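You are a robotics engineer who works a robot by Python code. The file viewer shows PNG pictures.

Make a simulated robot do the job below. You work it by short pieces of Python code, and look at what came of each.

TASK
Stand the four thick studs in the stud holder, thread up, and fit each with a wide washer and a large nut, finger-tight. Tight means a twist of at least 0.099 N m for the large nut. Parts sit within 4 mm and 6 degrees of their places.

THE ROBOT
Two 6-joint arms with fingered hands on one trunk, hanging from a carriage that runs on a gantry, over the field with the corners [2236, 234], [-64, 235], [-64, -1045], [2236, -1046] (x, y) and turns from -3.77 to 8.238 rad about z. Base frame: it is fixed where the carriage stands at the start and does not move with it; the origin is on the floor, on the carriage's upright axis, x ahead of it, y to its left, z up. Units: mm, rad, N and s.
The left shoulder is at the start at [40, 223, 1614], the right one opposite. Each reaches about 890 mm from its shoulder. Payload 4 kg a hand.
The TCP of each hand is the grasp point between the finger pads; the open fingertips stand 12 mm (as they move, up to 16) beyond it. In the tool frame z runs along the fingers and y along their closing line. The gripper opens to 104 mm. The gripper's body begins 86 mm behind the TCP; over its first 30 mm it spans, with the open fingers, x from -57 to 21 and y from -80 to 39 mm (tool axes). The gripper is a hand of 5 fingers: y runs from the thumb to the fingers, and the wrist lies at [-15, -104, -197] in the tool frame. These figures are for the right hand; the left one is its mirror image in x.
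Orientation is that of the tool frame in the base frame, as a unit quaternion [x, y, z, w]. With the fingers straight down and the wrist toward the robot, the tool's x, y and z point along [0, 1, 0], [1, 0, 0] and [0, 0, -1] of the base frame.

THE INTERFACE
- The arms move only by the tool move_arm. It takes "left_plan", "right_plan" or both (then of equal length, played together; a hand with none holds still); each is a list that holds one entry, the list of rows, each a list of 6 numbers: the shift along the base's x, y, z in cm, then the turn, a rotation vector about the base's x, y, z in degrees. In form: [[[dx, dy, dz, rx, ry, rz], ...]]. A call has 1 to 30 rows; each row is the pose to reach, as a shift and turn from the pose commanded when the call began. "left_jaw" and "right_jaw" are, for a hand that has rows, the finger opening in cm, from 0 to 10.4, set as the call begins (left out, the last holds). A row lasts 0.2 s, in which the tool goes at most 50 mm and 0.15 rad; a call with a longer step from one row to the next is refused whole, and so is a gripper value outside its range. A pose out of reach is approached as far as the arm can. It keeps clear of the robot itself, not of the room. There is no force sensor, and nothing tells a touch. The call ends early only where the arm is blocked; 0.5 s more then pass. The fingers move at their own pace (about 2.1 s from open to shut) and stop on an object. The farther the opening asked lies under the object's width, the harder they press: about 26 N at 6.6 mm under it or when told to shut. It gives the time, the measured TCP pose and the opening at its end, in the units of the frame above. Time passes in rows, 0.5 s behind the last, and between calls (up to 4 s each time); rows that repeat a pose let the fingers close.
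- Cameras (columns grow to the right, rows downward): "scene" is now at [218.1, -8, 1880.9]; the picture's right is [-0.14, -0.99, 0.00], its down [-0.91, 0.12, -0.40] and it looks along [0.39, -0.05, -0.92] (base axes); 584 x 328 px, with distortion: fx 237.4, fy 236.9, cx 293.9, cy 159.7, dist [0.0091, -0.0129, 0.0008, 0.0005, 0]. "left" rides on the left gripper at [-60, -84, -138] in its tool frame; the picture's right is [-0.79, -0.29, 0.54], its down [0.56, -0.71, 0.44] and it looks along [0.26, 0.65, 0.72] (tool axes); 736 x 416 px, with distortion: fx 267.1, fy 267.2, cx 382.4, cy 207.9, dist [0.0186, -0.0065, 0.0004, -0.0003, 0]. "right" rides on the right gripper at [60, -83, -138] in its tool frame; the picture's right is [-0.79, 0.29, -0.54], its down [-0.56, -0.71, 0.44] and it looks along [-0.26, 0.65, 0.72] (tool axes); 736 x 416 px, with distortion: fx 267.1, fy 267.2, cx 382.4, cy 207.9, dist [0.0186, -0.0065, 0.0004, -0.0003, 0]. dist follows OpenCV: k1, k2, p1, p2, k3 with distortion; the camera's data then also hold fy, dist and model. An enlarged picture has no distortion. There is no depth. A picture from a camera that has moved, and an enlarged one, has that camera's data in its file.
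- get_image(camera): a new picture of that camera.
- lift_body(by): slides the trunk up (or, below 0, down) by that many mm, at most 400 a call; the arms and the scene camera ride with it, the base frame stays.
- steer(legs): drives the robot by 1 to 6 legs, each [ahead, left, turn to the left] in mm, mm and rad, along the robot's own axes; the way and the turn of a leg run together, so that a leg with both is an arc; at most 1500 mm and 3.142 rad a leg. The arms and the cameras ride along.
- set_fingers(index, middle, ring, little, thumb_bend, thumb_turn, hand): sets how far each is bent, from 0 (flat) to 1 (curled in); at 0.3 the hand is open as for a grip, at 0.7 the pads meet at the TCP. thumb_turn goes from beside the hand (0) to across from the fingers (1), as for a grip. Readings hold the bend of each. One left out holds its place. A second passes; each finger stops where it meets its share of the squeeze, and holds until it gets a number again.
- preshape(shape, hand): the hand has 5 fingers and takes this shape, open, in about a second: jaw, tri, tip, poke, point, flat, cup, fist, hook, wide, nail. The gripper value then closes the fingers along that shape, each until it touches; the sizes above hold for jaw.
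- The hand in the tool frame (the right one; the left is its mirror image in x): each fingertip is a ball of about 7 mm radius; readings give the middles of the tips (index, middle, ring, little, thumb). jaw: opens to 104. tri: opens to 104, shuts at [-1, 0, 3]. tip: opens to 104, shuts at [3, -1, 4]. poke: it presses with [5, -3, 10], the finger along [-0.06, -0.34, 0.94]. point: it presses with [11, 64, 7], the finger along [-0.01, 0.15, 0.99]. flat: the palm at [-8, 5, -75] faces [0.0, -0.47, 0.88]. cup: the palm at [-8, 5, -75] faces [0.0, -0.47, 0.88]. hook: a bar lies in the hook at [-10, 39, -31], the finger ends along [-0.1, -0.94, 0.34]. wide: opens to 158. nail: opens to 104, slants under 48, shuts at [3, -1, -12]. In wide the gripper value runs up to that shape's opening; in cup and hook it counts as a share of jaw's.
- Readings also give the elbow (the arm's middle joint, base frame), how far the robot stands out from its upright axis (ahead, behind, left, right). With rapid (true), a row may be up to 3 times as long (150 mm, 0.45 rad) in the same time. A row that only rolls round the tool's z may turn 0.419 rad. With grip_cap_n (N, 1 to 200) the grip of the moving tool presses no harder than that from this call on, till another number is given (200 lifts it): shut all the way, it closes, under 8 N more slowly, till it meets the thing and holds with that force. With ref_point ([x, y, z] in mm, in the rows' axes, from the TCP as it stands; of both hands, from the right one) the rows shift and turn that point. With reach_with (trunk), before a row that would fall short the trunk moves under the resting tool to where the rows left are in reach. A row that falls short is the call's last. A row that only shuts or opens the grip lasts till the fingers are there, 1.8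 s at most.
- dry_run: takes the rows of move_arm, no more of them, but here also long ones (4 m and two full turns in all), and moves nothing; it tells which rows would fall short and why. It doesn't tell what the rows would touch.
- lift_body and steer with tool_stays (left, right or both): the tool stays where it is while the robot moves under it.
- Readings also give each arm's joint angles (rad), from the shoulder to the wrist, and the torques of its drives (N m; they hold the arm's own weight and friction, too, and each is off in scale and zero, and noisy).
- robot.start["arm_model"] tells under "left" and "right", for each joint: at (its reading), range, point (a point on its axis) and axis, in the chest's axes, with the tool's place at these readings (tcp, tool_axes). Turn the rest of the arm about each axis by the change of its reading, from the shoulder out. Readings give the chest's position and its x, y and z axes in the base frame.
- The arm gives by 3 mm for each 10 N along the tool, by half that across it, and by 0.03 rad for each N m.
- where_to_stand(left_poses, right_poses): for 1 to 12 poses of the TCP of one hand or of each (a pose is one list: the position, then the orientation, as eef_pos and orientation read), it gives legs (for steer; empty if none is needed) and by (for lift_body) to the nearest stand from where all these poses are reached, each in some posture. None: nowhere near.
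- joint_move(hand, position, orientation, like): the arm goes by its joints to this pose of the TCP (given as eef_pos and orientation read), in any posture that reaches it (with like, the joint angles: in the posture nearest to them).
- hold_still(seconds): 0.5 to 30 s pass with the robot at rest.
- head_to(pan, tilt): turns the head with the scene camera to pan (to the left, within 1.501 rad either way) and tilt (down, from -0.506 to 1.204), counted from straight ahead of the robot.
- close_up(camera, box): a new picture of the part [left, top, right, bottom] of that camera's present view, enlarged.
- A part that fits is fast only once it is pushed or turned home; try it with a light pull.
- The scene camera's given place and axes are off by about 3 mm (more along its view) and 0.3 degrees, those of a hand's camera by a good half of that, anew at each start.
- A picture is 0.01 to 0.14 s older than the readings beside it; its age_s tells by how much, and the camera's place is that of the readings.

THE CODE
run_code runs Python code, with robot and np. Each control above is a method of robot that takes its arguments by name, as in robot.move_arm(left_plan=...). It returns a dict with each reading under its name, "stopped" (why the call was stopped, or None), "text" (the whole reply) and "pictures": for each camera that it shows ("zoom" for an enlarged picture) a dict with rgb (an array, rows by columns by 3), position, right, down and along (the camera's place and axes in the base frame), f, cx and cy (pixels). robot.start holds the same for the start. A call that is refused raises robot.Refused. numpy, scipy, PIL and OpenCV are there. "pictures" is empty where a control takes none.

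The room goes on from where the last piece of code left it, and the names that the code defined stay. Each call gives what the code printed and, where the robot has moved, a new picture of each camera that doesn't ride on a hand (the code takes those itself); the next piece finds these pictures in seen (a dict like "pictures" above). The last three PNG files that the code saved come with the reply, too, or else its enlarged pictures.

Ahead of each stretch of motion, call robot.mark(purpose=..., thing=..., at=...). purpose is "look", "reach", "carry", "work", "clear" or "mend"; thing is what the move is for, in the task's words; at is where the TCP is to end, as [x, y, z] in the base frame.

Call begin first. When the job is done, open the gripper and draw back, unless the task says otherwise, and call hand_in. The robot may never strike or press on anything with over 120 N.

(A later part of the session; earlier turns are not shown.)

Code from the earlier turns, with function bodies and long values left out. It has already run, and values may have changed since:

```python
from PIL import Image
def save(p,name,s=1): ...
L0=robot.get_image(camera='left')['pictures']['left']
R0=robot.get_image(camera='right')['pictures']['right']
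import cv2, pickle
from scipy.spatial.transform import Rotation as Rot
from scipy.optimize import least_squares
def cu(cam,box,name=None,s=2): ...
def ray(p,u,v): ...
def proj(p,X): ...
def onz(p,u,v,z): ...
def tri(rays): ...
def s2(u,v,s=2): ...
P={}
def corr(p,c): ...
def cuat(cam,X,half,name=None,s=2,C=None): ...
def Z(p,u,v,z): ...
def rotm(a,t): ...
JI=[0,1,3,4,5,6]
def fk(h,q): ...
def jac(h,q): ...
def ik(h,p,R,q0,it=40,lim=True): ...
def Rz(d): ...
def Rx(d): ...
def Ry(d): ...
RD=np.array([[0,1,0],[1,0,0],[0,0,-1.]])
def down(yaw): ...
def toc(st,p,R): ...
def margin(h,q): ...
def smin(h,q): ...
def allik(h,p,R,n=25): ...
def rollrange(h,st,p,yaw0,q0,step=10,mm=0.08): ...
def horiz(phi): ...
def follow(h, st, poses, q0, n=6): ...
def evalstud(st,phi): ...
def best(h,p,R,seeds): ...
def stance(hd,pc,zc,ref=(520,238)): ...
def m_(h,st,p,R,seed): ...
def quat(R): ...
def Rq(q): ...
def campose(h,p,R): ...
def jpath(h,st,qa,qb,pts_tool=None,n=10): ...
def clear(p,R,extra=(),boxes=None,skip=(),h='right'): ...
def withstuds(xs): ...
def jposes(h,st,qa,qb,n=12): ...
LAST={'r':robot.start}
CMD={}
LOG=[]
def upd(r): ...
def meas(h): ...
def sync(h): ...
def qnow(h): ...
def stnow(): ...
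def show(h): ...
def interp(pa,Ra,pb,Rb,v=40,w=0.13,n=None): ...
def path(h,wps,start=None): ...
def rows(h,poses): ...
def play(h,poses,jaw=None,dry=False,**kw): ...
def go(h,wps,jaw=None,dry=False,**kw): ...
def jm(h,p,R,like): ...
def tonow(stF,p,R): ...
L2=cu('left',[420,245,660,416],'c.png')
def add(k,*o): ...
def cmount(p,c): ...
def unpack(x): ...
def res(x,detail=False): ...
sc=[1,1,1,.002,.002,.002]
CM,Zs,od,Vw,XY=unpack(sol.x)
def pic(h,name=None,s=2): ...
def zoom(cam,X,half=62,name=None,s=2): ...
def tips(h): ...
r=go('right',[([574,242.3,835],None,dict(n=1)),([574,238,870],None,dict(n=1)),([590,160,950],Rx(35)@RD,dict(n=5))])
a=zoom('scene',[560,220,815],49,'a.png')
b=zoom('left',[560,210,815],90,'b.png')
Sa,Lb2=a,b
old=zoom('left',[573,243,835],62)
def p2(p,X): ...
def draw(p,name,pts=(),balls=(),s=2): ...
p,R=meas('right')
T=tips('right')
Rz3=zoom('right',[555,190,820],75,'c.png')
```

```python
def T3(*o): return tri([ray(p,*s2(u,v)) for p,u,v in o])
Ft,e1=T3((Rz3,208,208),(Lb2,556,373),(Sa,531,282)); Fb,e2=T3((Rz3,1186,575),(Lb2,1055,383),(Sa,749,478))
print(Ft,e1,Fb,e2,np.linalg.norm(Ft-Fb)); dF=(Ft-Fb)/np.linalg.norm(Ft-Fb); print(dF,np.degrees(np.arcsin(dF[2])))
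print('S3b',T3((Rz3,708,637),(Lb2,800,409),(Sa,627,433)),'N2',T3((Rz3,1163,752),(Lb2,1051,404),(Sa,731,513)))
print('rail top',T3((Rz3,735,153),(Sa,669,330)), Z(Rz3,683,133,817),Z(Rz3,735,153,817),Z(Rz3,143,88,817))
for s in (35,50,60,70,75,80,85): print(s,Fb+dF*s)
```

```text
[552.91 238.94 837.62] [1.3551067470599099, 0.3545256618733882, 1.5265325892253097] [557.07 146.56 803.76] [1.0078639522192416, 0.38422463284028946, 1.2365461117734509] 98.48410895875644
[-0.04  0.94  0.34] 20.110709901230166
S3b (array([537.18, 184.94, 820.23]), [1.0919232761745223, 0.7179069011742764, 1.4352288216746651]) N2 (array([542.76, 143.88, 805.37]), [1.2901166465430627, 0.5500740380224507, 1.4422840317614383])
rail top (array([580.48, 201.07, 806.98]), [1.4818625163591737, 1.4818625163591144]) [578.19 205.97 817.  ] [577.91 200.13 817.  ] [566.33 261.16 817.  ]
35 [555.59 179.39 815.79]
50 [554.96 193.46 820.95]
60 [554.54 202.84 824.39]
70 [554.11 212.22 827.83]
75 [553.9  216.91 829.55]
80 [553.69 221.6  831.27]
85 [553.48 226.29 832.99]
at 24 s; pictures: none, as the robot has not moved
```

```python
for nm,p,pts in(('R',Rz3,dict(S3b=(708,637),N2=(1163,752))),('L',Lb2,dict(S3b=(800,409),N2=(1051,404),W4=(974,272),pNR=(829,757),rivN=(790,732))),('S',Sa,dict(S3b=(627,433),N2=(731,513),W1=(113,454),W2=(341,156),W4=(806,286),N3=(448,68)))):
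    print(nm,p['position'])
    for k,uv in pts.items():
        o,d=ray(p,*s2(*uv)); X=P[k]; print('  ',k,(o+d*np.dot(X-o,d))-X,Z(p,*uv,X[2])-X)
r=robot.get_image(camera='right'); print(r['text'][:700])
```

```text
R [ 503.98  131.33 1096.47]
   S3b [-0.13  2.16  0.41] [-0.08  2.23  0.  ]
   N2 [-0.54  2.28  0.03] [-0.53  2.28  0.  ]
L [ 74.93 -51.74 974.07]
   S3b [-1.07  2.38  0.46] [0.32 3.09 0.  ]
   N2 [-0.28  1.51  0.97] [2.41 2.64 0.  ]
   W4 [-0.45  1.64  0.73] [1.95 2.63 0.  ]
   pNR [-0.41  1.33  0.81] [1.32 2.37 0.  ]
   rivN [-0.72  1.93  0.98] [1.43 3.23 0.  ]
S [ 212.23  -12.49 1664.45]
   S3b [-1.76  0.61 -0.53] [-1.96  0.49  0.  ]
   N2 [-2.36  0.94 -0.73] [-2.64  0.81  0.  ]
   W1 [-2.04  1.12 -0.08] [-2.06  1.09 -0.  ]
   W2 [-1.53  1.24 -0.13] [-1.58  1.19  0.  ]
   W4 [-1.79  0.94 -0.65] [-2.1  0.8  0. ]
   N3 [-1.59  1.11 -0.3 ] [-1.73  1.    0.  ]
taken
at 24 s; pictures: none, as the robot has not moved
```

```python
for l in LOG[3:]: print(l['t'],l['chest position'],l['chest axes'][0],l['chest axes'][2],l['robot x, y, heading'],l['left_eef_pos'],l['left_joint angles'])
print(pic('left')['position'],robot.get_image(camera='left')['pictures']['left']['position'])
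print(robot.get_image(camera='left').keys())
for l in LOG[5:]:
    c=np.array(l['chest position']); A_=np.array(l['chest axes']).T
    print([ (c+A_@fk(h,np.array(l[h+'_joint angles'])[JI])[0]-l[h+'_eef_pos']).round(1) for h in('left','right')])
```

```text
13.2 [166.2, -213.6, 1612.4] [-0.0243, 0.9997, 0.0] [0.0001, 0.0, 1.0] [165.1, -212.3, 1.601] [204.3, 62.4, 1211.7] [-0.492, -0.168, 0.0, 2.037, 1.646, -1.306, -1.66]
14.7 [166.3, -213.6, 1612.4] [-0.024, 0.9997, 0.0] [0.0, 0.0, 1.0] [165.1, -212.3, 1.601] [204.4, 62.5, 1211.8] [-0.492, -0.168, 0.0, 2.037, 1.646, -1.306, -1.66]
17.9 [166.7, -213.7, 1397.2] [-0.024, 0.9997, 0.0] [0.0, 0.0, 1.0] [165.1, -212.3, 1.601] [203.7, 63.1, 994.7] [-0.49, -0.166, 0.0, 2.033, 1.648, -1.306, -1.663]
19.7 [166.7, -213.8, 1397.2] [-0.024, 0.9997, 0.0] [0.0, 0.0, 1.0] [165.1, -212.3, 1.601] [203.8, 63.0, 994.2] [-0.49, -0.166, 0.0, 2.033, 1.649, -1.306, -1.663]
20.7 [166.7, -213.8, 1397.2] [-0.024, 0.9997, 0.0] [0.0, 0.0, 1.0] [165.1, -212.3, 1.601] [203.8, 63.0, 994.2] [-0.49, -0.166, 0.0, 2.032, 1.649, -1.306, -1.663]
21.8 [166.7, -213.8, 1397.1] [-0.024, 0.9997, 0.0] [0.0, 0.0, 1.0] [165.1, -212.3, 1.601] [203.0, 64.0, 993.0] [-0.49, -0.166, 0.0, 2.032, 1.649, -1.306, -1.663]
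23.7 [166.6, -213.5, 1397.2] [-0.0241, 0.9997, 0.0002] [0.0001, -0.0002, 1.0] [165.1, -212.2, 1.601] [202.9, 64.4, 993.1] [-0.49, -0.166, 0.0, 2.032, 1.649, -1.306, -1.663]
[ 74.93 -51.74 974.07] [ 76.9 -51.3 975.9]
dict_keys(['stopped', 'text', 'taken', 'pictures'])
[array([ 0.4,  0.1, -1.7]), array([-0.3,  0.1, -1.1])]
[array([ 0.4,  0.2, -1. ]), array([ 0.4, -0.6, -0.5])]
[array([ 0.5,  0. , -1.3]), array([ 0.8, -0.3, -0.3])]
[array([ 1.3, -1. , -0.2]), array([ 0.6, -0.1, -0.4])]
[array([ 1.2, -1. , -0.2]), array([-1.3, -1.4, -0.4])]
at 24 s; pictures: none, as the robot has not moved
```

```python
def register(p,pts,sp=1.0,sr=0.005,px=0.6,verbose=True):
    def f(c):
        q=corr(p,c); o=[]
        for k,uv in pts.items(): o+=list((proj(q,P[k] if isinstance(k,str) else k)[0]-s2(*uv))/px)
        return np.r_[o,c[:3]/sp,c[3:]/sr]
    s=least_squares(f,np.zeros(6),x_scale=sc)
    if verbose: print('reg',s.x*[1,1,1,57.3,57.3,57.3],'res px',(s.fun[:-6]*px).round(1))
    return corr(p,s.x)
def withpose(p,ref):
    q=dict(p)
    for k in('position','right','down','along'): q[k]=ref[k]
    return q
LREF=corr(cmount(L2,CM['l']),Vw['l1'])
Lb2r=withpose(Lb2,LREF)
for k,uv in dict(S3b=(800,409),N2=(1051,404),W4=(974,272),pNR=(829,757),rivN=(790,732),cNL=(1294,238)).items(): print(k,p2(Lb2r,P[k])[0]-uv)
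Sar=register(Sa,dict(S3b=(627,433),N2=(731,513),W1=(113,454),W2=(341,156),W4=(806,286),N3=(448,68),pNL=(155,454)),sp=2); SREF=Sar
Rz3r=register(Rz3,dict(S3b=(708,637),N2=(1163,752)))
Ft,e1=T3((Rz3r,208,208),(Lb2r,556,373),(Sar,531,282)); Fb,e2=T3((Rz3r,1186,575),(Lb2r,1055,383),(Sar,749,478))
print(Ft,e1,Fb,e2,np.linalg.norm(Ft-Fb)); dF=(Ft-Fb)/np.linalg.norm(Ft-Fb); print(dF,np.degrees(np.arcsin(dF[2])))
for s in (35,50,60,70,75,80,85): print(s,Fb+dF*s)
```

```text
S3b [13.33 -1.13]
N2 [11.36  4.78]
W4 [9.58 2.12]
pNR [11.02  5.34]
rivN [14.92  4.27]
cNL [15.94  1.67]
reg [ 1.01  0.66 -0.42 -0.12 -0.09  0.06] res px [-0.5 -0.1  0.5 -0.5  0.1 -0.2  0.   0.4  0.1  0.2  0.   0.2 -0.3 -0.1]
reg [-0.11 -0.72  0.11 -0.35 -0.13  0.37] res px [-0.2  0.4  0.2 -0.4]
[553.28 237.76 838.06] [0.30245489161645356, 1.3151685767096735, 1.0718674783469502] [557.9  145.46 804.41] [1.0334908965135676, 0.7990998492293281, 0.2686358076993033] 98.35266637252849
[-0.05  0.94  0.34] 20.005340932635548
35 [556.25 178.3  816.38]
50 [555.55 192.38 821.51]
60 [555.08 201.76 824.93]
70 [554.61 211.15 828.36]
75 [554.38 215.84 830.07]
80 [554.14 220.53 831.78]
85 [553.91 225.23 833.49]
at 24 s; pictures: none, as the robot has not moved
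```

```python
L2n=cu('left',[420,245,660,416],'c.png')
def gray(p): return cv2.cvtColor(p['rgb'].astype(np.uint8),cv2.COLOR_RGB2GRAY).astype(np.float32)
def track(pa,pb,u,v,h=22,sr=14):
    A_,B_=gray(pa),gray(pb); u=int(round(u));v=int(round(v))
    t=A_[v-h:v+h+1,u-h:u+h+1]; w=B_[v-h-sr:v+h+sr+1,u-h-sr:u+h+sr+1]
    m=cv2.matchTemplate(w,t,cv2.TM_CCOEFF_NORMED); j,i=np.unravel_index(m.argmax(),m.shape)
    def sub(a,b,c): return 0.5*(a-c)/(a-2*b+c)
    return i-sr+sub(m[j,i-1],m[j,i],m[j,i+1]),j-sr+sub(m[j-1,i],m[j,i],m[j+1,i]),m.max()
for u,v in((469,159),(549,133),(560,215),(265,360),(140,355),(510,64),(414,100)): print(u,v,np.round(track(L2,L2n,u,v),2))
for p in (L2,L2n): print({k:np.round(v,4).tolist() for k,v in p.items() if k!='rgb'})
```

```text
469 159 [-4.04 -1.02  1.  ]
549 133 [-4.59 -1.45  0.99]
560 215 [-4.37 -1.93  0.97]
265 360 [-3.7  -1.97  0.9 ]
140 355 [-2.83 -1.75  0.96]
510 64 [-2.98 -0.85  0.89]
414 100 [-3.34 -0.34  0.99]
{'position': [77.1, -51.7, 976.4], 'right': [0.6338, -0.598, -0.4906], 'down': [-0.1163, 0.5535, -0.8247], 'along': [0.7647, 0.5797, 0.2812], 'f': 655.8, 'cx': -14.7, 'cy': -89.8, 'age_s': 0.123}
{'position': [76.9, -51.3, 975.9], 'right': [0.6334, -0.5983, -0.4908], 'down': [-0.1162, 0.5536, -0.8247], 'along': [0.7651, 0.5793, 0.2811], 'f': 655.8, 'cx': -14.7, 'cy': -89.8, 'age_s': 0.115}
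at 24 s; pictures: c.png
```

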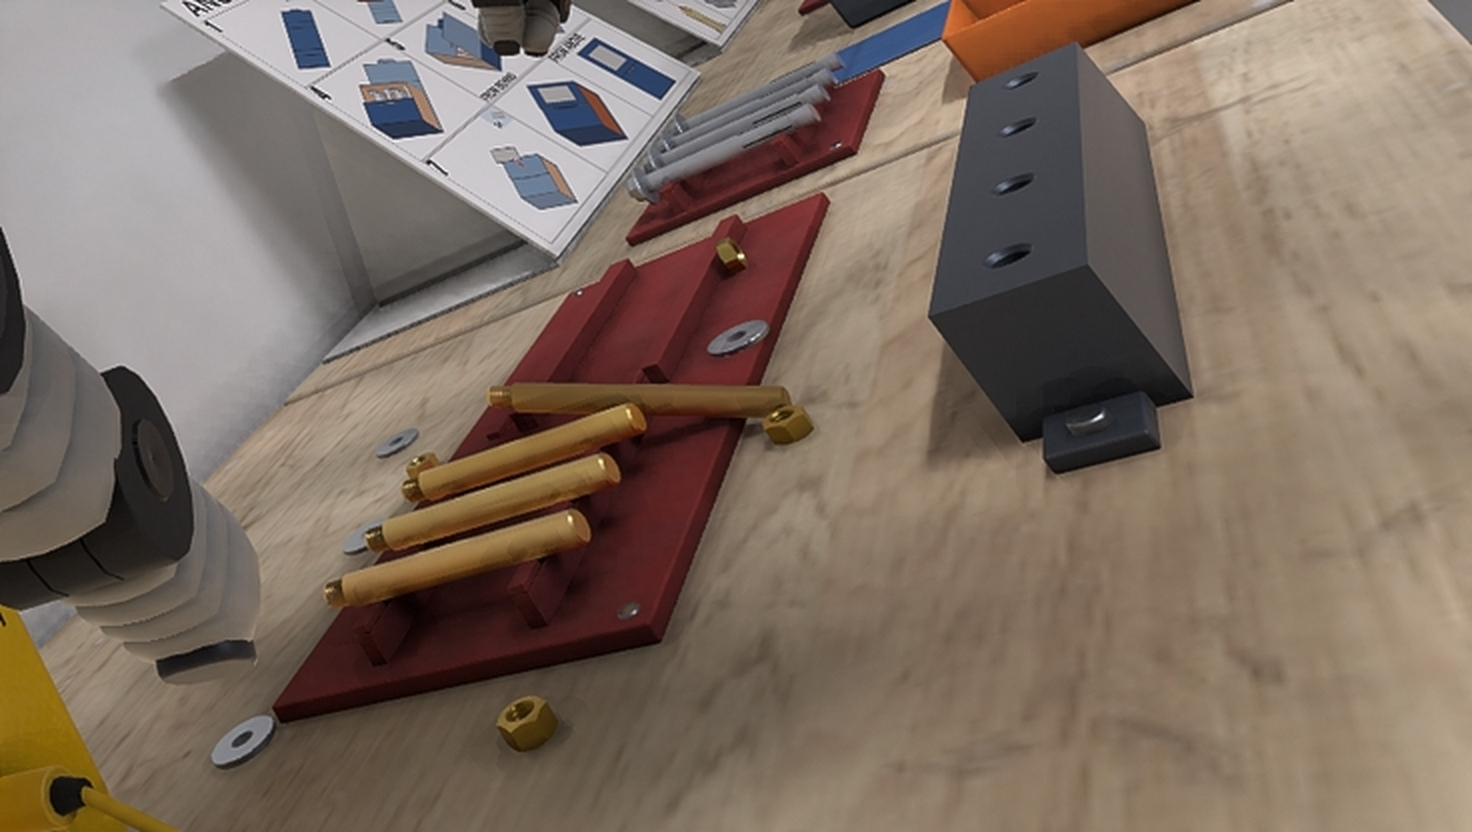

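```python
def load(n): return {'rgb':np.array(Image.open(n).convert('RGB'))}
lo,so=load('l.png'),load('s.png'); pic('left','l2.png'); pic('scene','s2.png'); ln,sn=load('l2.png'),load('s2.png')
for nm,(u,v) in dict(rail=(865,172),rail2=(706,75),sign=(1000,480),box=(1150,460),far=(1210,400),holder=(1225,620),switch=(760,780),thumb=(830,740),runner=(560,790)).items(): print('L',nm,np.round(track(lo,ln,u,v,h=20,sr=10),2))
for nm,(u,v) in dict(wallsw=(552,40),bin=(1010,160),cab=(1050,285),sign=(670,120),orange=(782,262),ctrl=(335,550),switch=(470,355),lhand=(510,510),corner=(190,545)).items(): print('S',nm,np.round(track(so,sn,u,v,h=20,sr=10),2))
```

```text
L rail [-0.53 -0.12  0.99]
L rail2 [-0.09 -0.08  1.  ]
Traceback (most recent call last):
  File "code39", line 4, in <module>
    for nm,(u,v) in dict(rail=(865,172),rail2=(706,75),sign=(1000,480),box=(1150,460),far=(1210,400),holder=(1225,620),switch=(760,780),thumb=(830,740),runner=(560,790)).items(): print('L',nm,np.round(track(lo,ln,u,v,h=20,sr=10),2))
                                                                                                                                                                                                         ~~~~~^^^^^^^^^^^^^^^^^^^^^^
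  File "code38", line 9, in track
    return i-sr+sub(m[j,i-1],m[j,i],m[j,i+1]),j-sr+sub(m[j-1,i],m[j,i],m[j+1,i]),m.max()
                                    ~^^^^^^^
IndexError: index 21 is out of bounds for axis 1 with size 21
at 24 s; pictures: l2.png, s2.png
```

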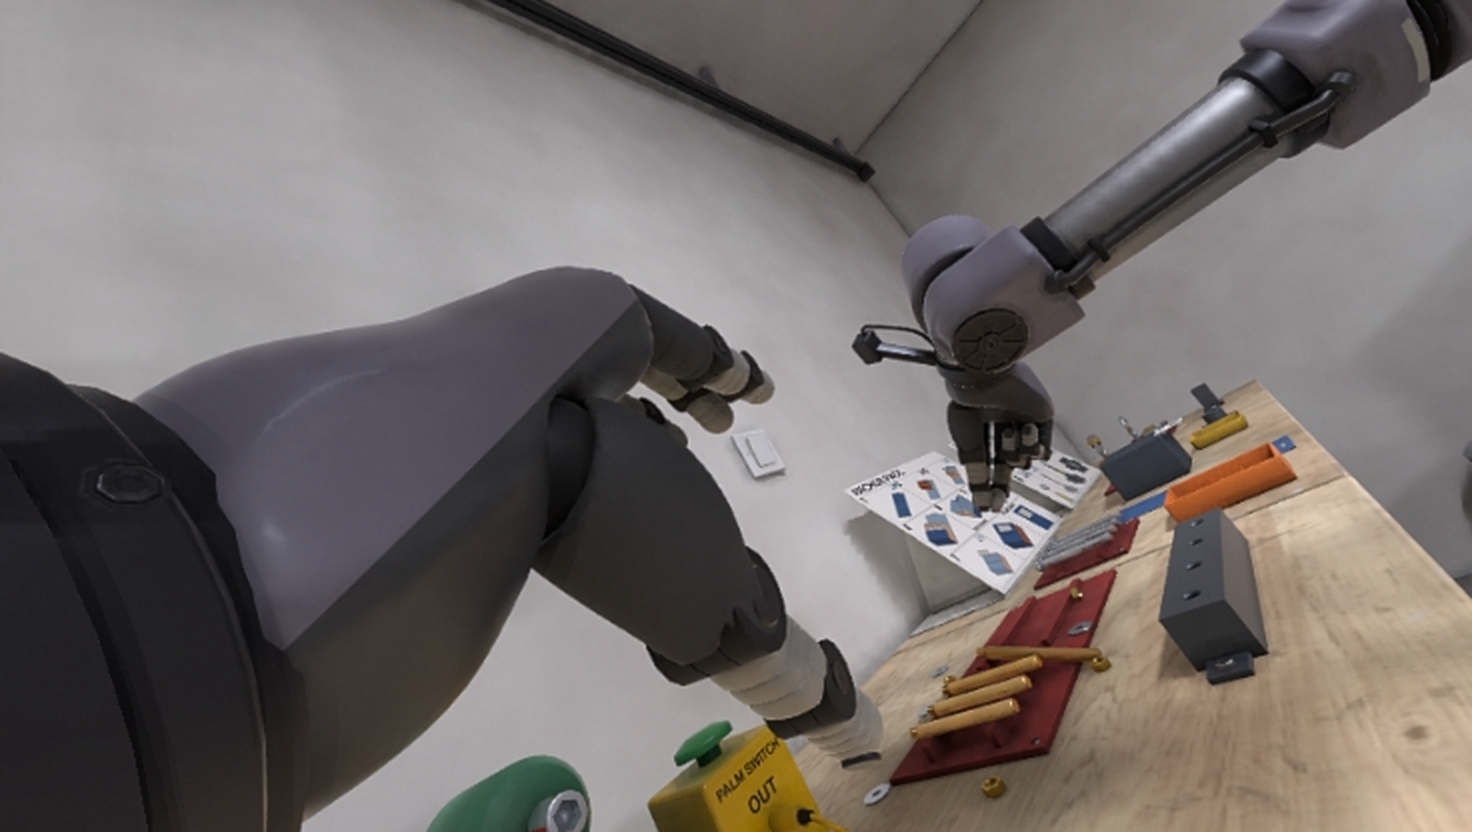

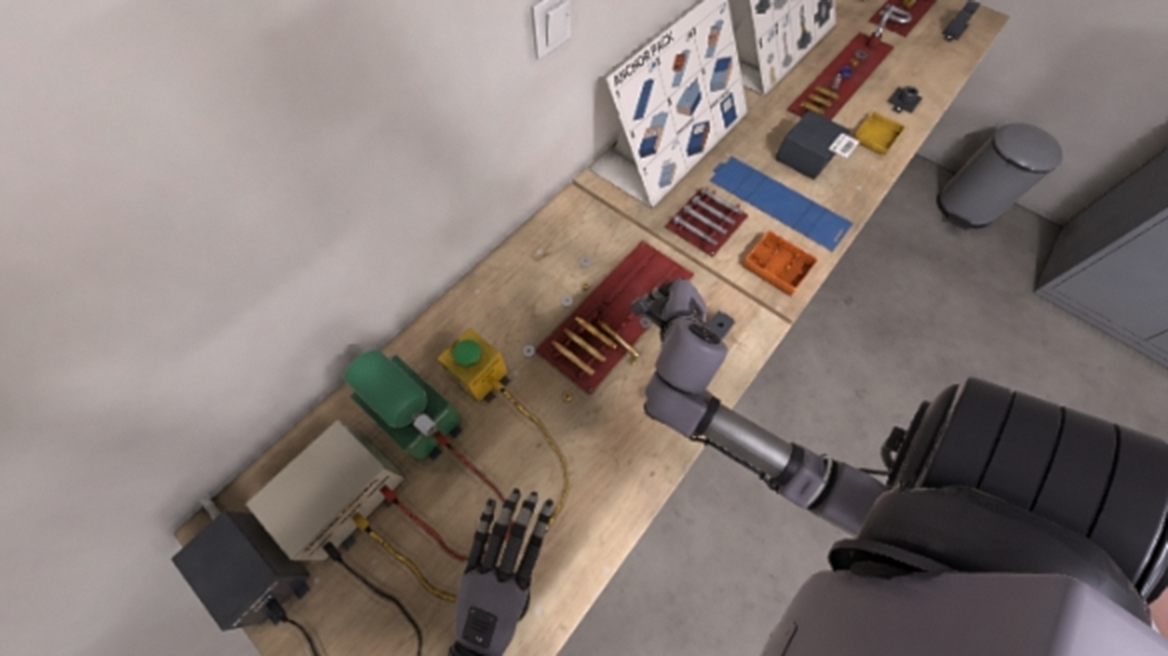

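```python
Lb2r=register(Lb2,dict(S3b=(800,409),N2=(1051,404),W4=(974,272),pNR=(829,757),rivN=(790,732),cNL=(1294,238),W3=(401,450),rivF=(702,197),H1=(1428,136)),sp=2,sr=0.002)
Rz3r=register(Rz3,dict(S3b=(708,637),N2=(1163,752)),sp=2,sr=0.001)
Ft,e1=T3((Rz3r,208,208),(Lb2r,556,373),(Sar,531,282)); Fb,e2=T3((Rz3r,1186,575),(Lb2r,1055,383),(Sar,749,478))
print(Ft,e1,Fb,e2,np.linalg.norm(Ft-Fb)); dF=(Ft-Fb)/np.linalg.norm(Ft-Fb); print(dF,np.degrees(np.arcsin(dF[2])))
def segd(X,a,b):
    t=np.clip(np.dot(X-a,b-a)/np.dot(b-a,b-a),0,1); return np.linalg.norm(X-a-t*(b-a))
def boxd(X,a,b): return np.linalg.norm(np.maximum(0,np.maximum(np.array(a)-X,X-np.array(b))))
def frame_x(xv,roll=0):
    xv=xv/np.linalg.norm(xv); zv=np.array([0,0,-1.]); zv-=xv*np.dot(zv,xv); zv/=np.linalg.norm(zv)
    return np.array([xv,np.cross(zv,xv),zv]).T@Rx(roll)
for s in (55,62,68,75):
  for roll in (0,15,25,35):
    R=frame_x(dF,roll); c=Fb+dF*s; o=[]
    for w in (16,):
        th=c+R@[0,-(w/2+7.5),0]; ix=c+R@[6.5,w/2+7,0]; md=c+R@[-10.4,w/2+7,0]
        o=[round(segd(th,P['S3b'],P['S3t'])-12,1)]+[round(min(boxd(f,[448,200,790],[592,206.5,817.5]),f[2]-803.3)-7,1) for f in (th,ix,md)]
    print(s,roll,'thumb-S3, thumb/idx/mid-rail',o,R[:,2])
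```

```text
reg [ 0.16 -1.55  0.12 -0.07  0.07 -0.04] res px [ 1.  -1.9 -0.7  1.  -0.8 -0.1 -1.   0.6  1.1  0.2  0.4 -0.4 -0.4 -0.1  0.9  0.7 -0.3  0. ]
reg [ 0.17 -2.25  0.36 -0.02 -0.02  0.05] res px [-0.3  1.2  0.4 -1.3]
[554.23 237.77 836.68] [0.45900246707918124, 0.2080816705367518, 0.6045021003241039] [558.43 145.06 802.99] [0.5255272286719602, 0.2957403013521796, 0.8179214719696662] 98.72506695060632
[-0.04  0.94  0.34] 19.948952631761564
55 0 thumb-S3, thumb/idx/mid-rail [np.float64(-9.1), np.float64(-1.2), np.float64(-0.5), np.float64(5.4)] [-0.02  0.34 -0.94]
55 15 thumb-S3, thumb/idx/mid-rail [np.float64(-5.8), np.float64(2.6), np.float64(-4.2), np.float64(4.1)] [-0.27  0.32 -0.91]
55 25 thumb-S3, thumb/idx/mid-rail [np.float64(-3.2), np.float64(5.1), np.float64(-6.5), np.float64(2.0)] [-0.44  0.29 -0.85]
55 35 thumb-S3, thumb/idx/mid-rail [np.float64(-0.6), np.float64(7.4), np.float64(-7.0), np.float64(-0.2)] [-0.59  0.25 -0.77]
62 0 thumb-S3, thumb/idx/mid-rail [np.float64(-7.4), np.float64(-0.4), np.float64(2.6), np.float64(-0.4)] [-0.02  0.34 -0.94]
62 15 thumb-S3, thumb/idx/mid-rail [np.float64(-3.7), np.float64(3.4), np.float64(0.1), np.float64(-2.5)] [-0.27  0.32 -0.91]
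62 25 thumb-S3, thumb/idx/mid-rail [np.float64(-1.1), np.float64(5.8), np.float64(-0.6), np.float64(-3.3)] [-0.44  0.29 -0.85]
62 35 thumb-S3, thumb/idx/mid-rail [np.float64(1.4), np.float64(8.0), np.float64(-0.6), np.float64(-4.0)] [-0.59  0.25 -0.77]
68 0 thumb-S3, thumb/idx/mid-rail [np.float64(-5.6), np.float64(1.9), np.float64(7.3), np.float64(-1.9)] [-0.02  0.34 -0.94]
68 15 thumb-S3, thumb/idx/mid-rail [np.float64(-1.8), np.float64(5.5), np.float64(5.8), np.float64(-5.5)] [-0.27  0.32 -0.91]
68 25 thumb-S3, thumb/idx/mid-rail [np.float64(0.8), np.float64(7.9), np.float64(5.3), np.float64(-7.0)] [-0.44  0.29 -0.85]
68 35 thumb-S3, thumb/idx/mid-rail [np.float64(3.3), np.float64(10.1), np.float64(5.3), np.float64(-7.0)] [-0.59  0.25 -0.77]
75 0 thumb-S3, thumb/idx/mid-rail [np.float64(-3.3), np.float64(6.8), np.float64(13.6), np.float64(0.5)] [-0.02  0.34 -0.94]
75 15 thumb-S3, thumb/idx/mid-rail [np.float64(0.5), np.float64(9.4), np.float64(12.6), np.float64(-2.9)] [-0.27  0.32 -0.91]
75 25 thumb-S3, thumb/idx/mid-rail [np.float64(3.0), np.float64(11.3), np.float64(12.3), np.float64(-4.5)] [-0.44  0.29 -0.85]
75 35 thumb-S3, thumb/idx/mid-rail [np.float64(5.5), np.float64(13.2), np.float64(12.3), np.float64(-4.3)] [-0.59  0.25 -0.77]
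at 24 s; pictures: none, as the robot has not moved
```

```python
robot.mark(purpose='reach',thing='thick stud',at=[468.5,236,824.5])
ps=path('right',[([469,234,875],down(0),dict(n=6)),([469,236,843],None,dict(n=2))])
print(min(clear(p,R,skip=('rack',)) for p,R in ps))
r=play('right',ps,jaw=20); print(tips('right'))
a=zoom('right',[468,245,820],110,'a.png'); b=zoom('left',[468,236,828],62); T=tips('right'); draw(b,'b.png',list(T)+[P['S1b'],P['S1t'],P['S2b'],P['rivN'],P['pNR']],[(t,7) for t in T])
```

```text
(33.5, 'table', (np.float64(8.0), np.float64(18.0), np.float64(3.0)))
t=25.8 right p=[469.  237.6 845.3] w=19.8 q=[ 0.15 -0.14  1.31 -0.79 -1.52  1.68] err=[0.  1.6 2.3] rot=[ 0.16 -0.   -0.08]
[[486.01 244.89 841.22]
 [486.49 227.19 841.07]
 [462.46 211.65 900.93]
 [458.54 195.44 906.68]
 [451.1  237.33 842.5 ]]
at 26 s; pictures: scene, a.png, b.png
```

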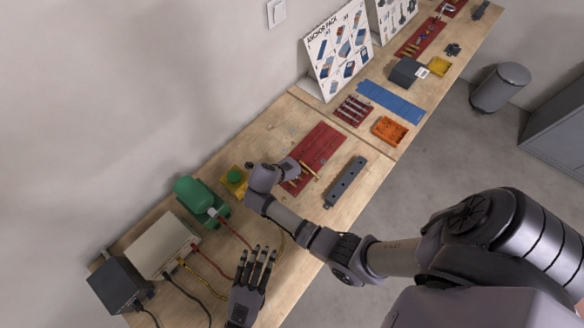

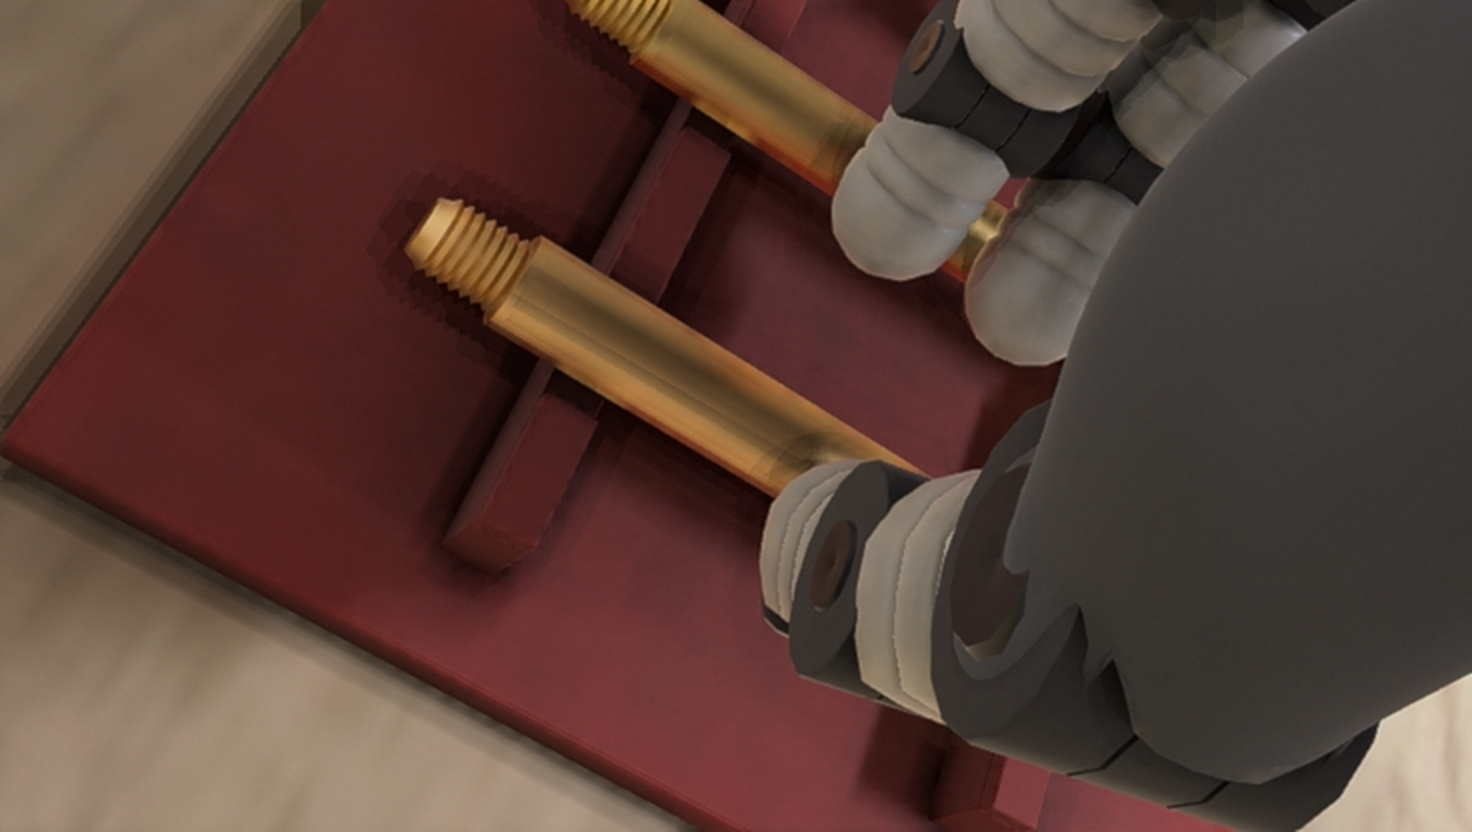

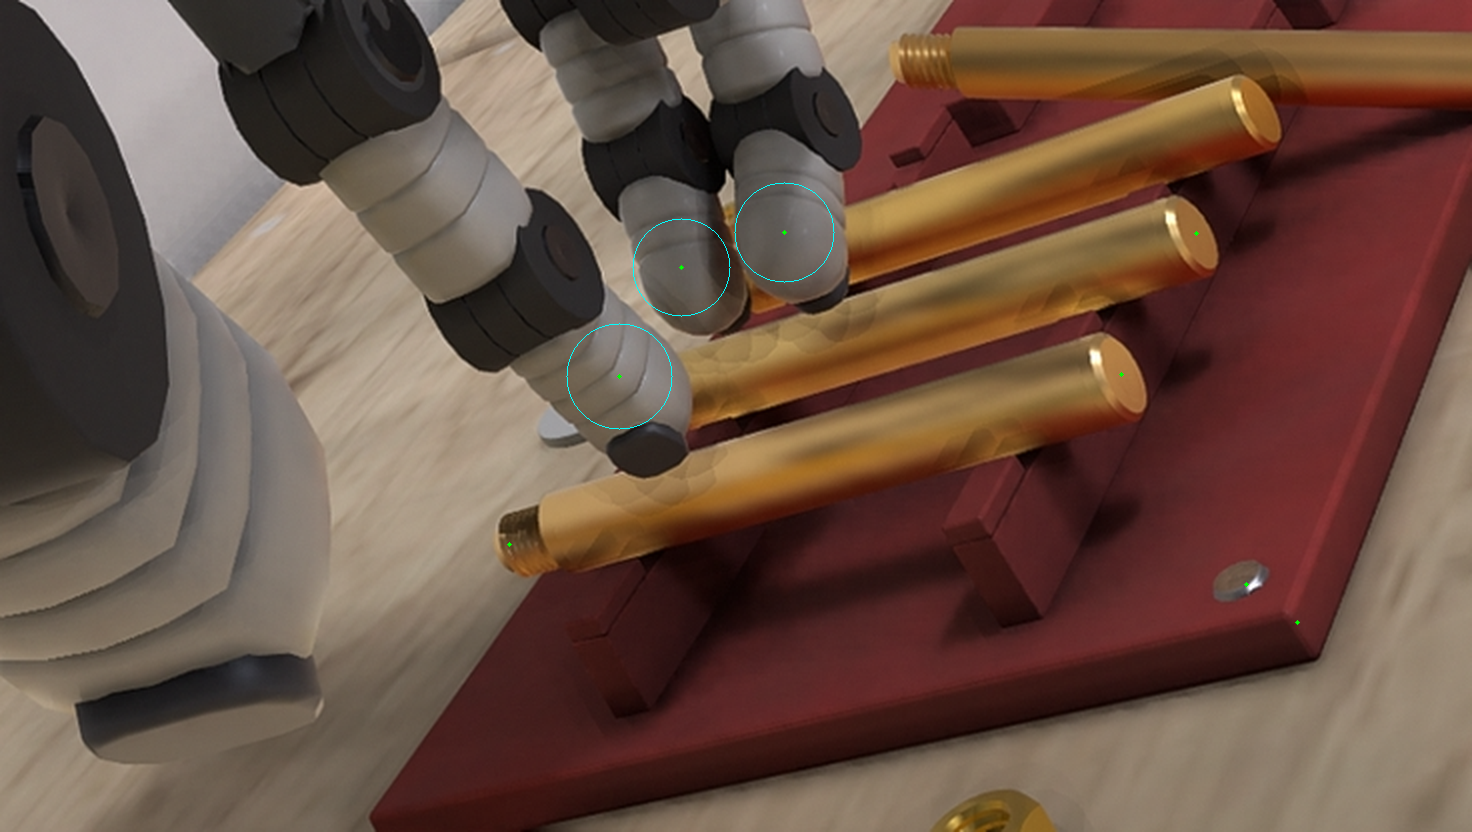

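```python
def camM(p): return np.array([p['right'],p['down'],p['along']]).T
MNT={}
for h,p in(('left',L0),('right',R0)):
    p0=np.array(robot.start[h+'_eef_pos']); R0_=Rq(robot.start[h+'_orientation']); MNT[h]=(R0_.T@(p['position']-p0),R0_.T@camM(p)); print(MNT[h])
def tcp_from_raw(h,p):
    R=Rot.from_matrix(camM(p)@np.linalg.inv(MNT[h][1])).as_matrix(); return p['position']-R@MNT[h][0],R
raw=robot.get_image(camera='right')['pictures']['right']; pp,RR=tcp_from_raw('right',raw); print(pp,np.degrees(Rot.from_matrix(RR@RD.T).as_rotvec()),raw['age_s'])
print('S1t in right',Z(a,425,226,820)-P['S1t'], 'pNL',Z(a,3,440,803.3)-P['pNL'])
print(LAST['r']['chest position'],LAST['r']['left_eef_pos'])
old=zoom('right',meas('right')[0],62); T=tips('right'); draw(old,'a.png',T,[(t,7) for t in T])
```

```text
(array([ -61.2 ,  -82.  , -139.83]), array([[-0.79,  0.56,  0.26],
       [-0.29, -0.71,  0.64],
       [ 0.54,  0.43,  0.72]]))
(array([  59.1 ,  -84.69, -137.16]), array([[-0.79, -0.56, -0.26],
       [ 0.29, -0.71,  0.65],
       [-0.54,  0.44,  0.72]]))
[469.86 237.38 844.67] [ 0.18  0.12 -0.04] 0.111
S1t in right [-0.17 -1.38 -0.02] pNL [ 0.05 -0.45 -0.  ]
[166.7, -213.7, 1397.2] [203.1, 64.1, 993.0]
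at 26 s; pictures: a.png
```

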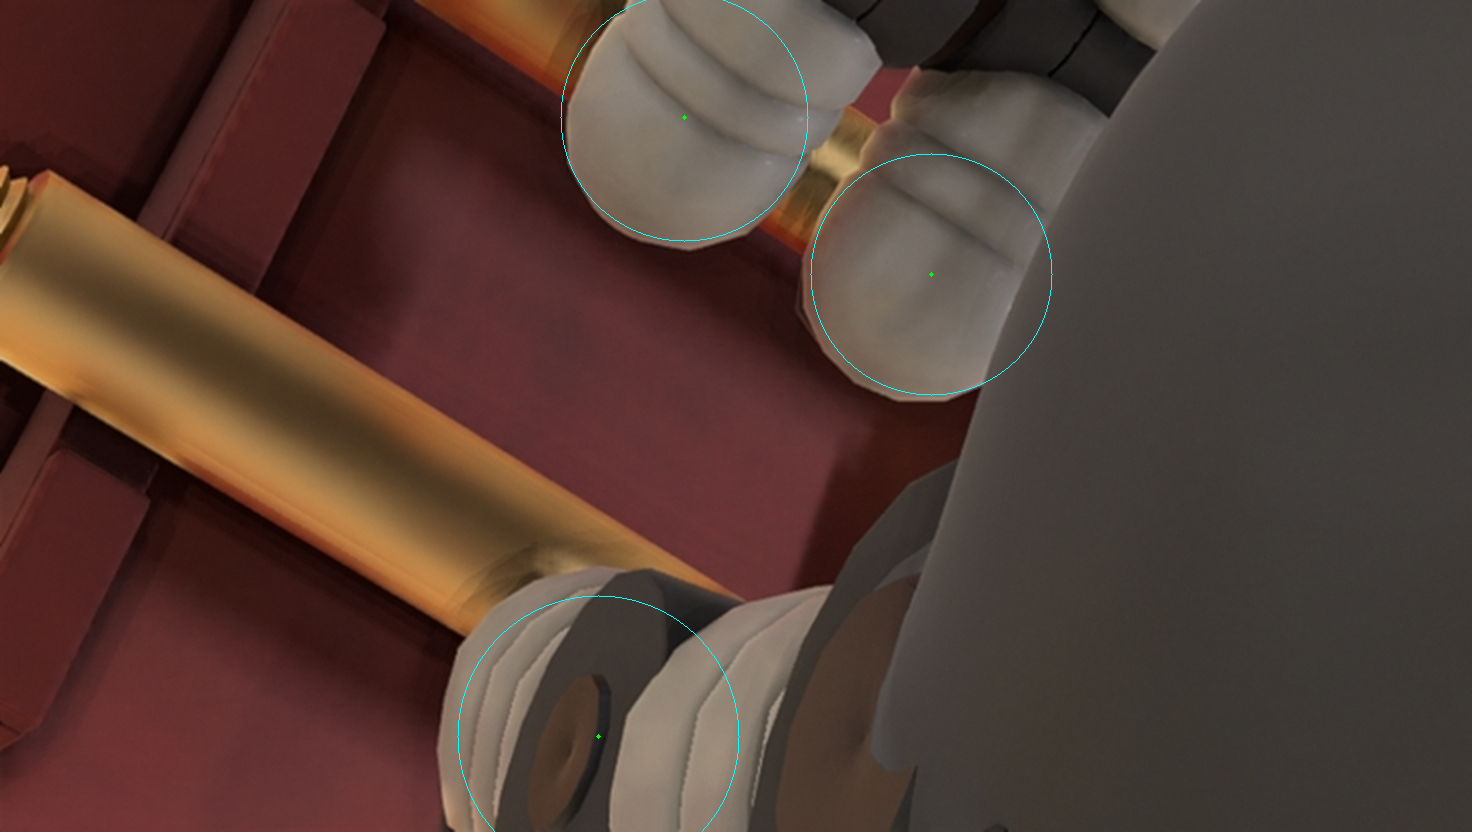

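```python
NOM={'right':np.array([60,-83,-138.]),'left':np.array([-60,-84,-138.])}
def tcpc(h,p):
    R=Rot.from_matrix(camM(p)@np.linalg.inv(MNT[h][1])).as_matrix(); return p['position']-R@NOM[h],R
def rawtcp(h): return tcpc(h,robot.get_image(camera=h)['pictures'][h])
r=go('right',[([469.2,236,824.8],None,dict(n=3))])
r=go('right',[(CMD['right'][0],None,dict(n=3))],jaw=0,grip_cap_n=8); print(r['right_fingertips'],r['right_bend'],rawtcp('right')[0])
box_r=[300,215,450,300]
G1=cmount(cu('right',box_r,'a.png'),CM['r']); b=zoom('left',[468,236,828],62,'b.png')
```

```text
t=26.9 right p=[469.3 237.2 827.4] w=19.8 q=[ 0.15 -0.14  1.25 -0.79 -1.48  1.72] err=[0.1 1.2 2.6] rot=[ 0.08 -0.24 -0.16]
t=28.8 right p=[469.  235.6 825.6] w=7.5 q=[ 0.15 -0.14  1.25 -0.78 -1.48  1.72] err=[-0.2 -0.4  0.8] rot=[-0.   -0.   -0.16]
[[6.1, 7.7, 3.7], [-9.5, 8.1, 2.9], [-26.7, -7.0, -62.9], [-42.0, -10.6, -68.1], [-0.1, -11.8, 1.0]] [0.7, 0.69, 1.0, 1.0, 0.66, 1.0] [469.47 236.45 826.87]
at 29 s; pictures: scene, a.png, b.png
```

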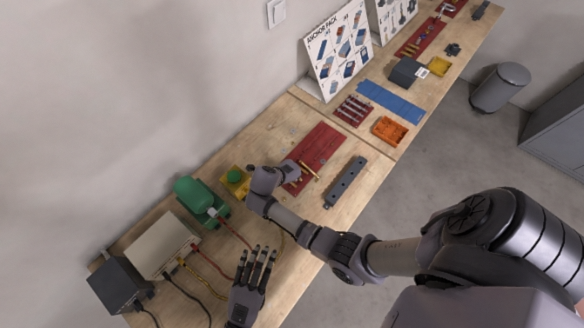

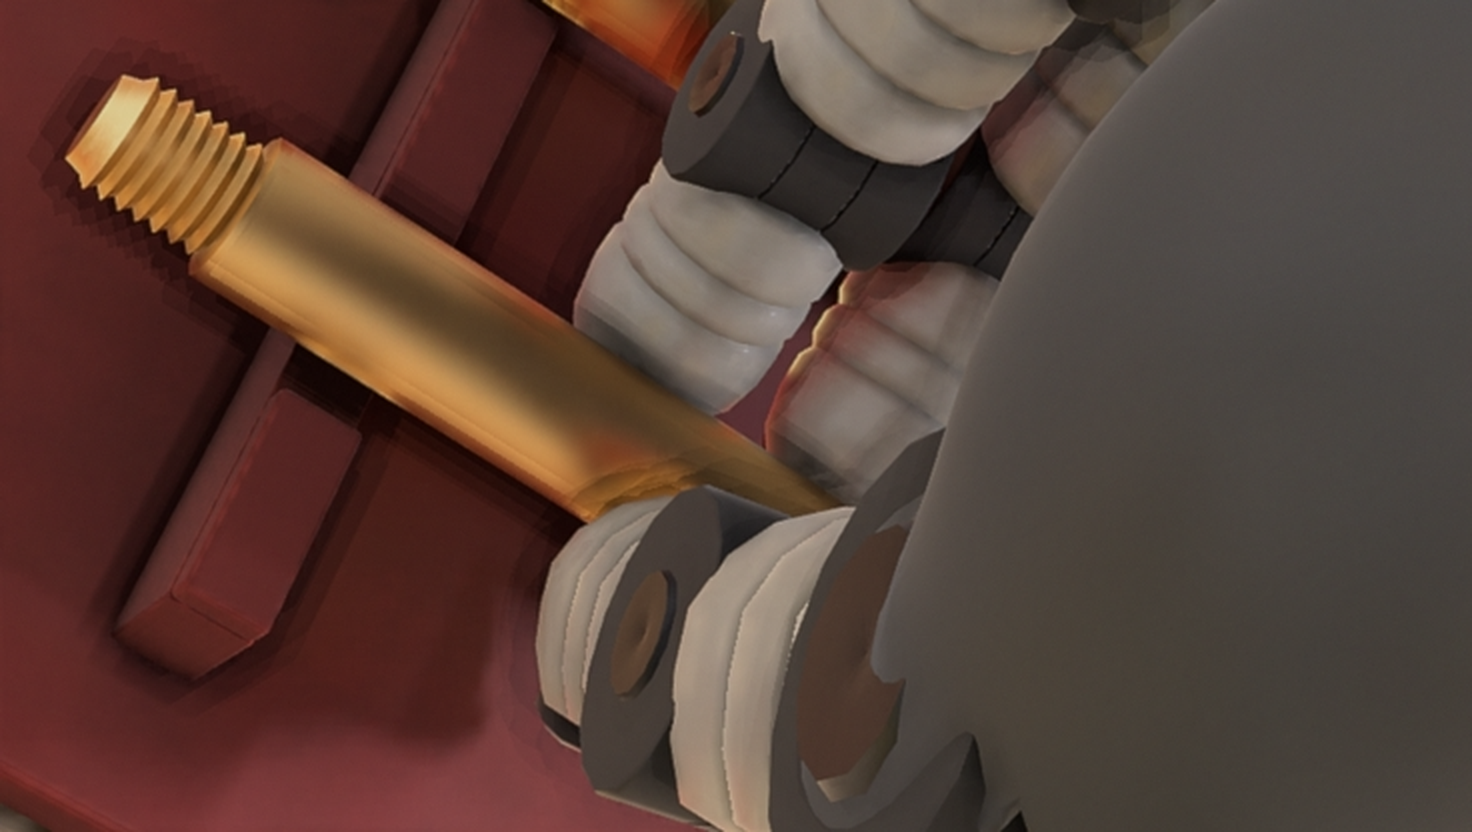

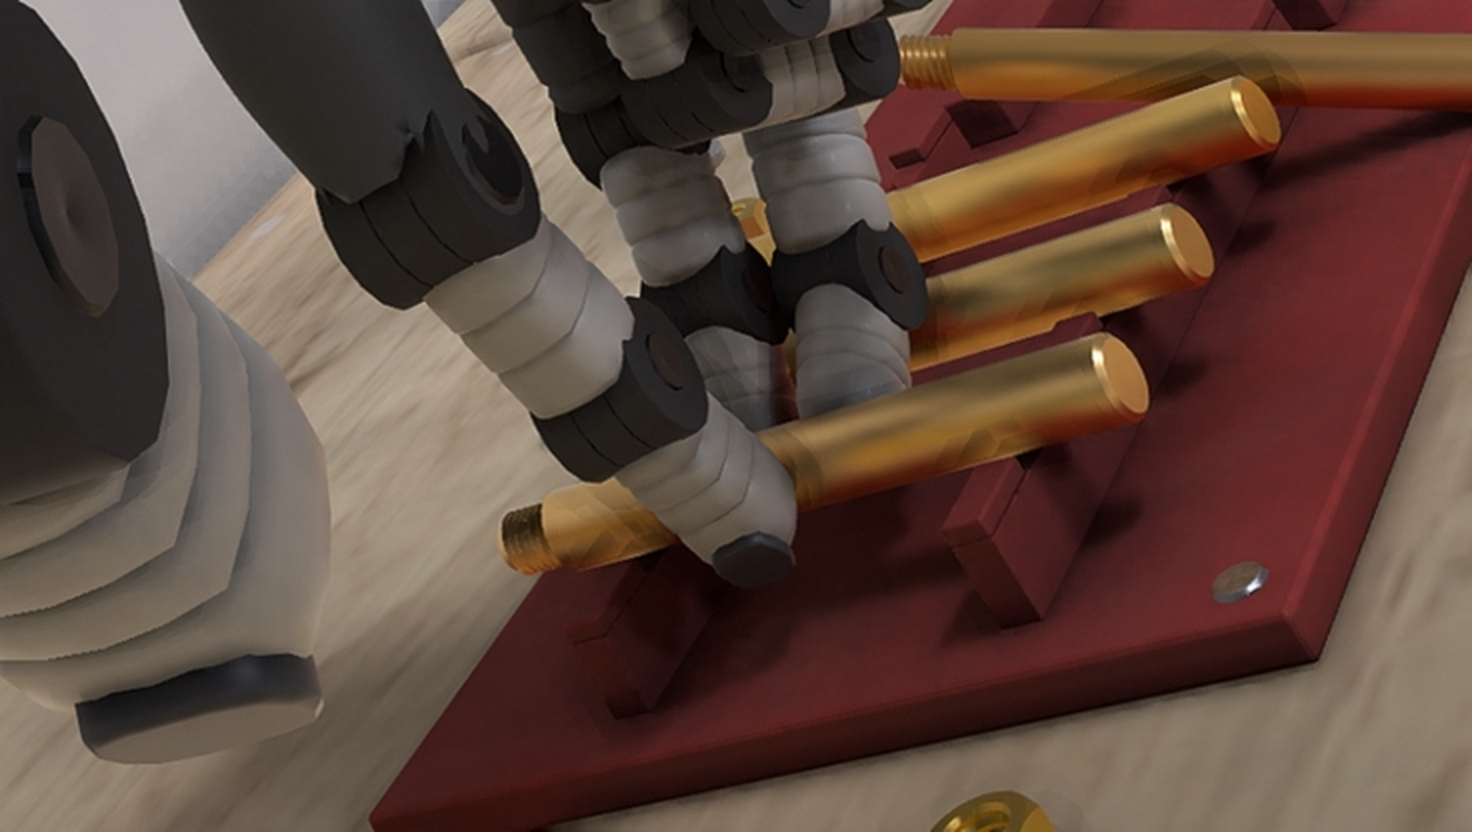

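```python
robot.mark(purpose='carry',thing='thick stud',at=[703,52.8,868])
r=go('right',[([469.2,236,848.8],None,dict(n=3))]); print(r['right_fingertips'],r['right_bend'],rawtcp('right')[0])
G2=cmount(cu('right',box_r,'a.png'),CM['r']); b=zoom('left',[468,236,845],62,'b.png')
```

```text
t=29.9 right p=[469.5 236.6 847.2] w=3.3 q=[ 0.15 -0.14  1.33 -0.79 -1.53  1.68] err=[ 0.3  0.6 -1.6] rot=[-0.   -0.   -0.16]
[[5.7, 5.6, 3.0], [-10.2, 5.1, 2.9], [-25.9, -7.4, -60.7], [-41.8, -9.1, -66.2], [0.5, -6.4, 1.4]] [0.71, 0.71, 0.98, 1.0, 0.68, 1.0] [469.06 236.09 848.  ]
at 30 s; pictures: scene, a.png, b.png
```

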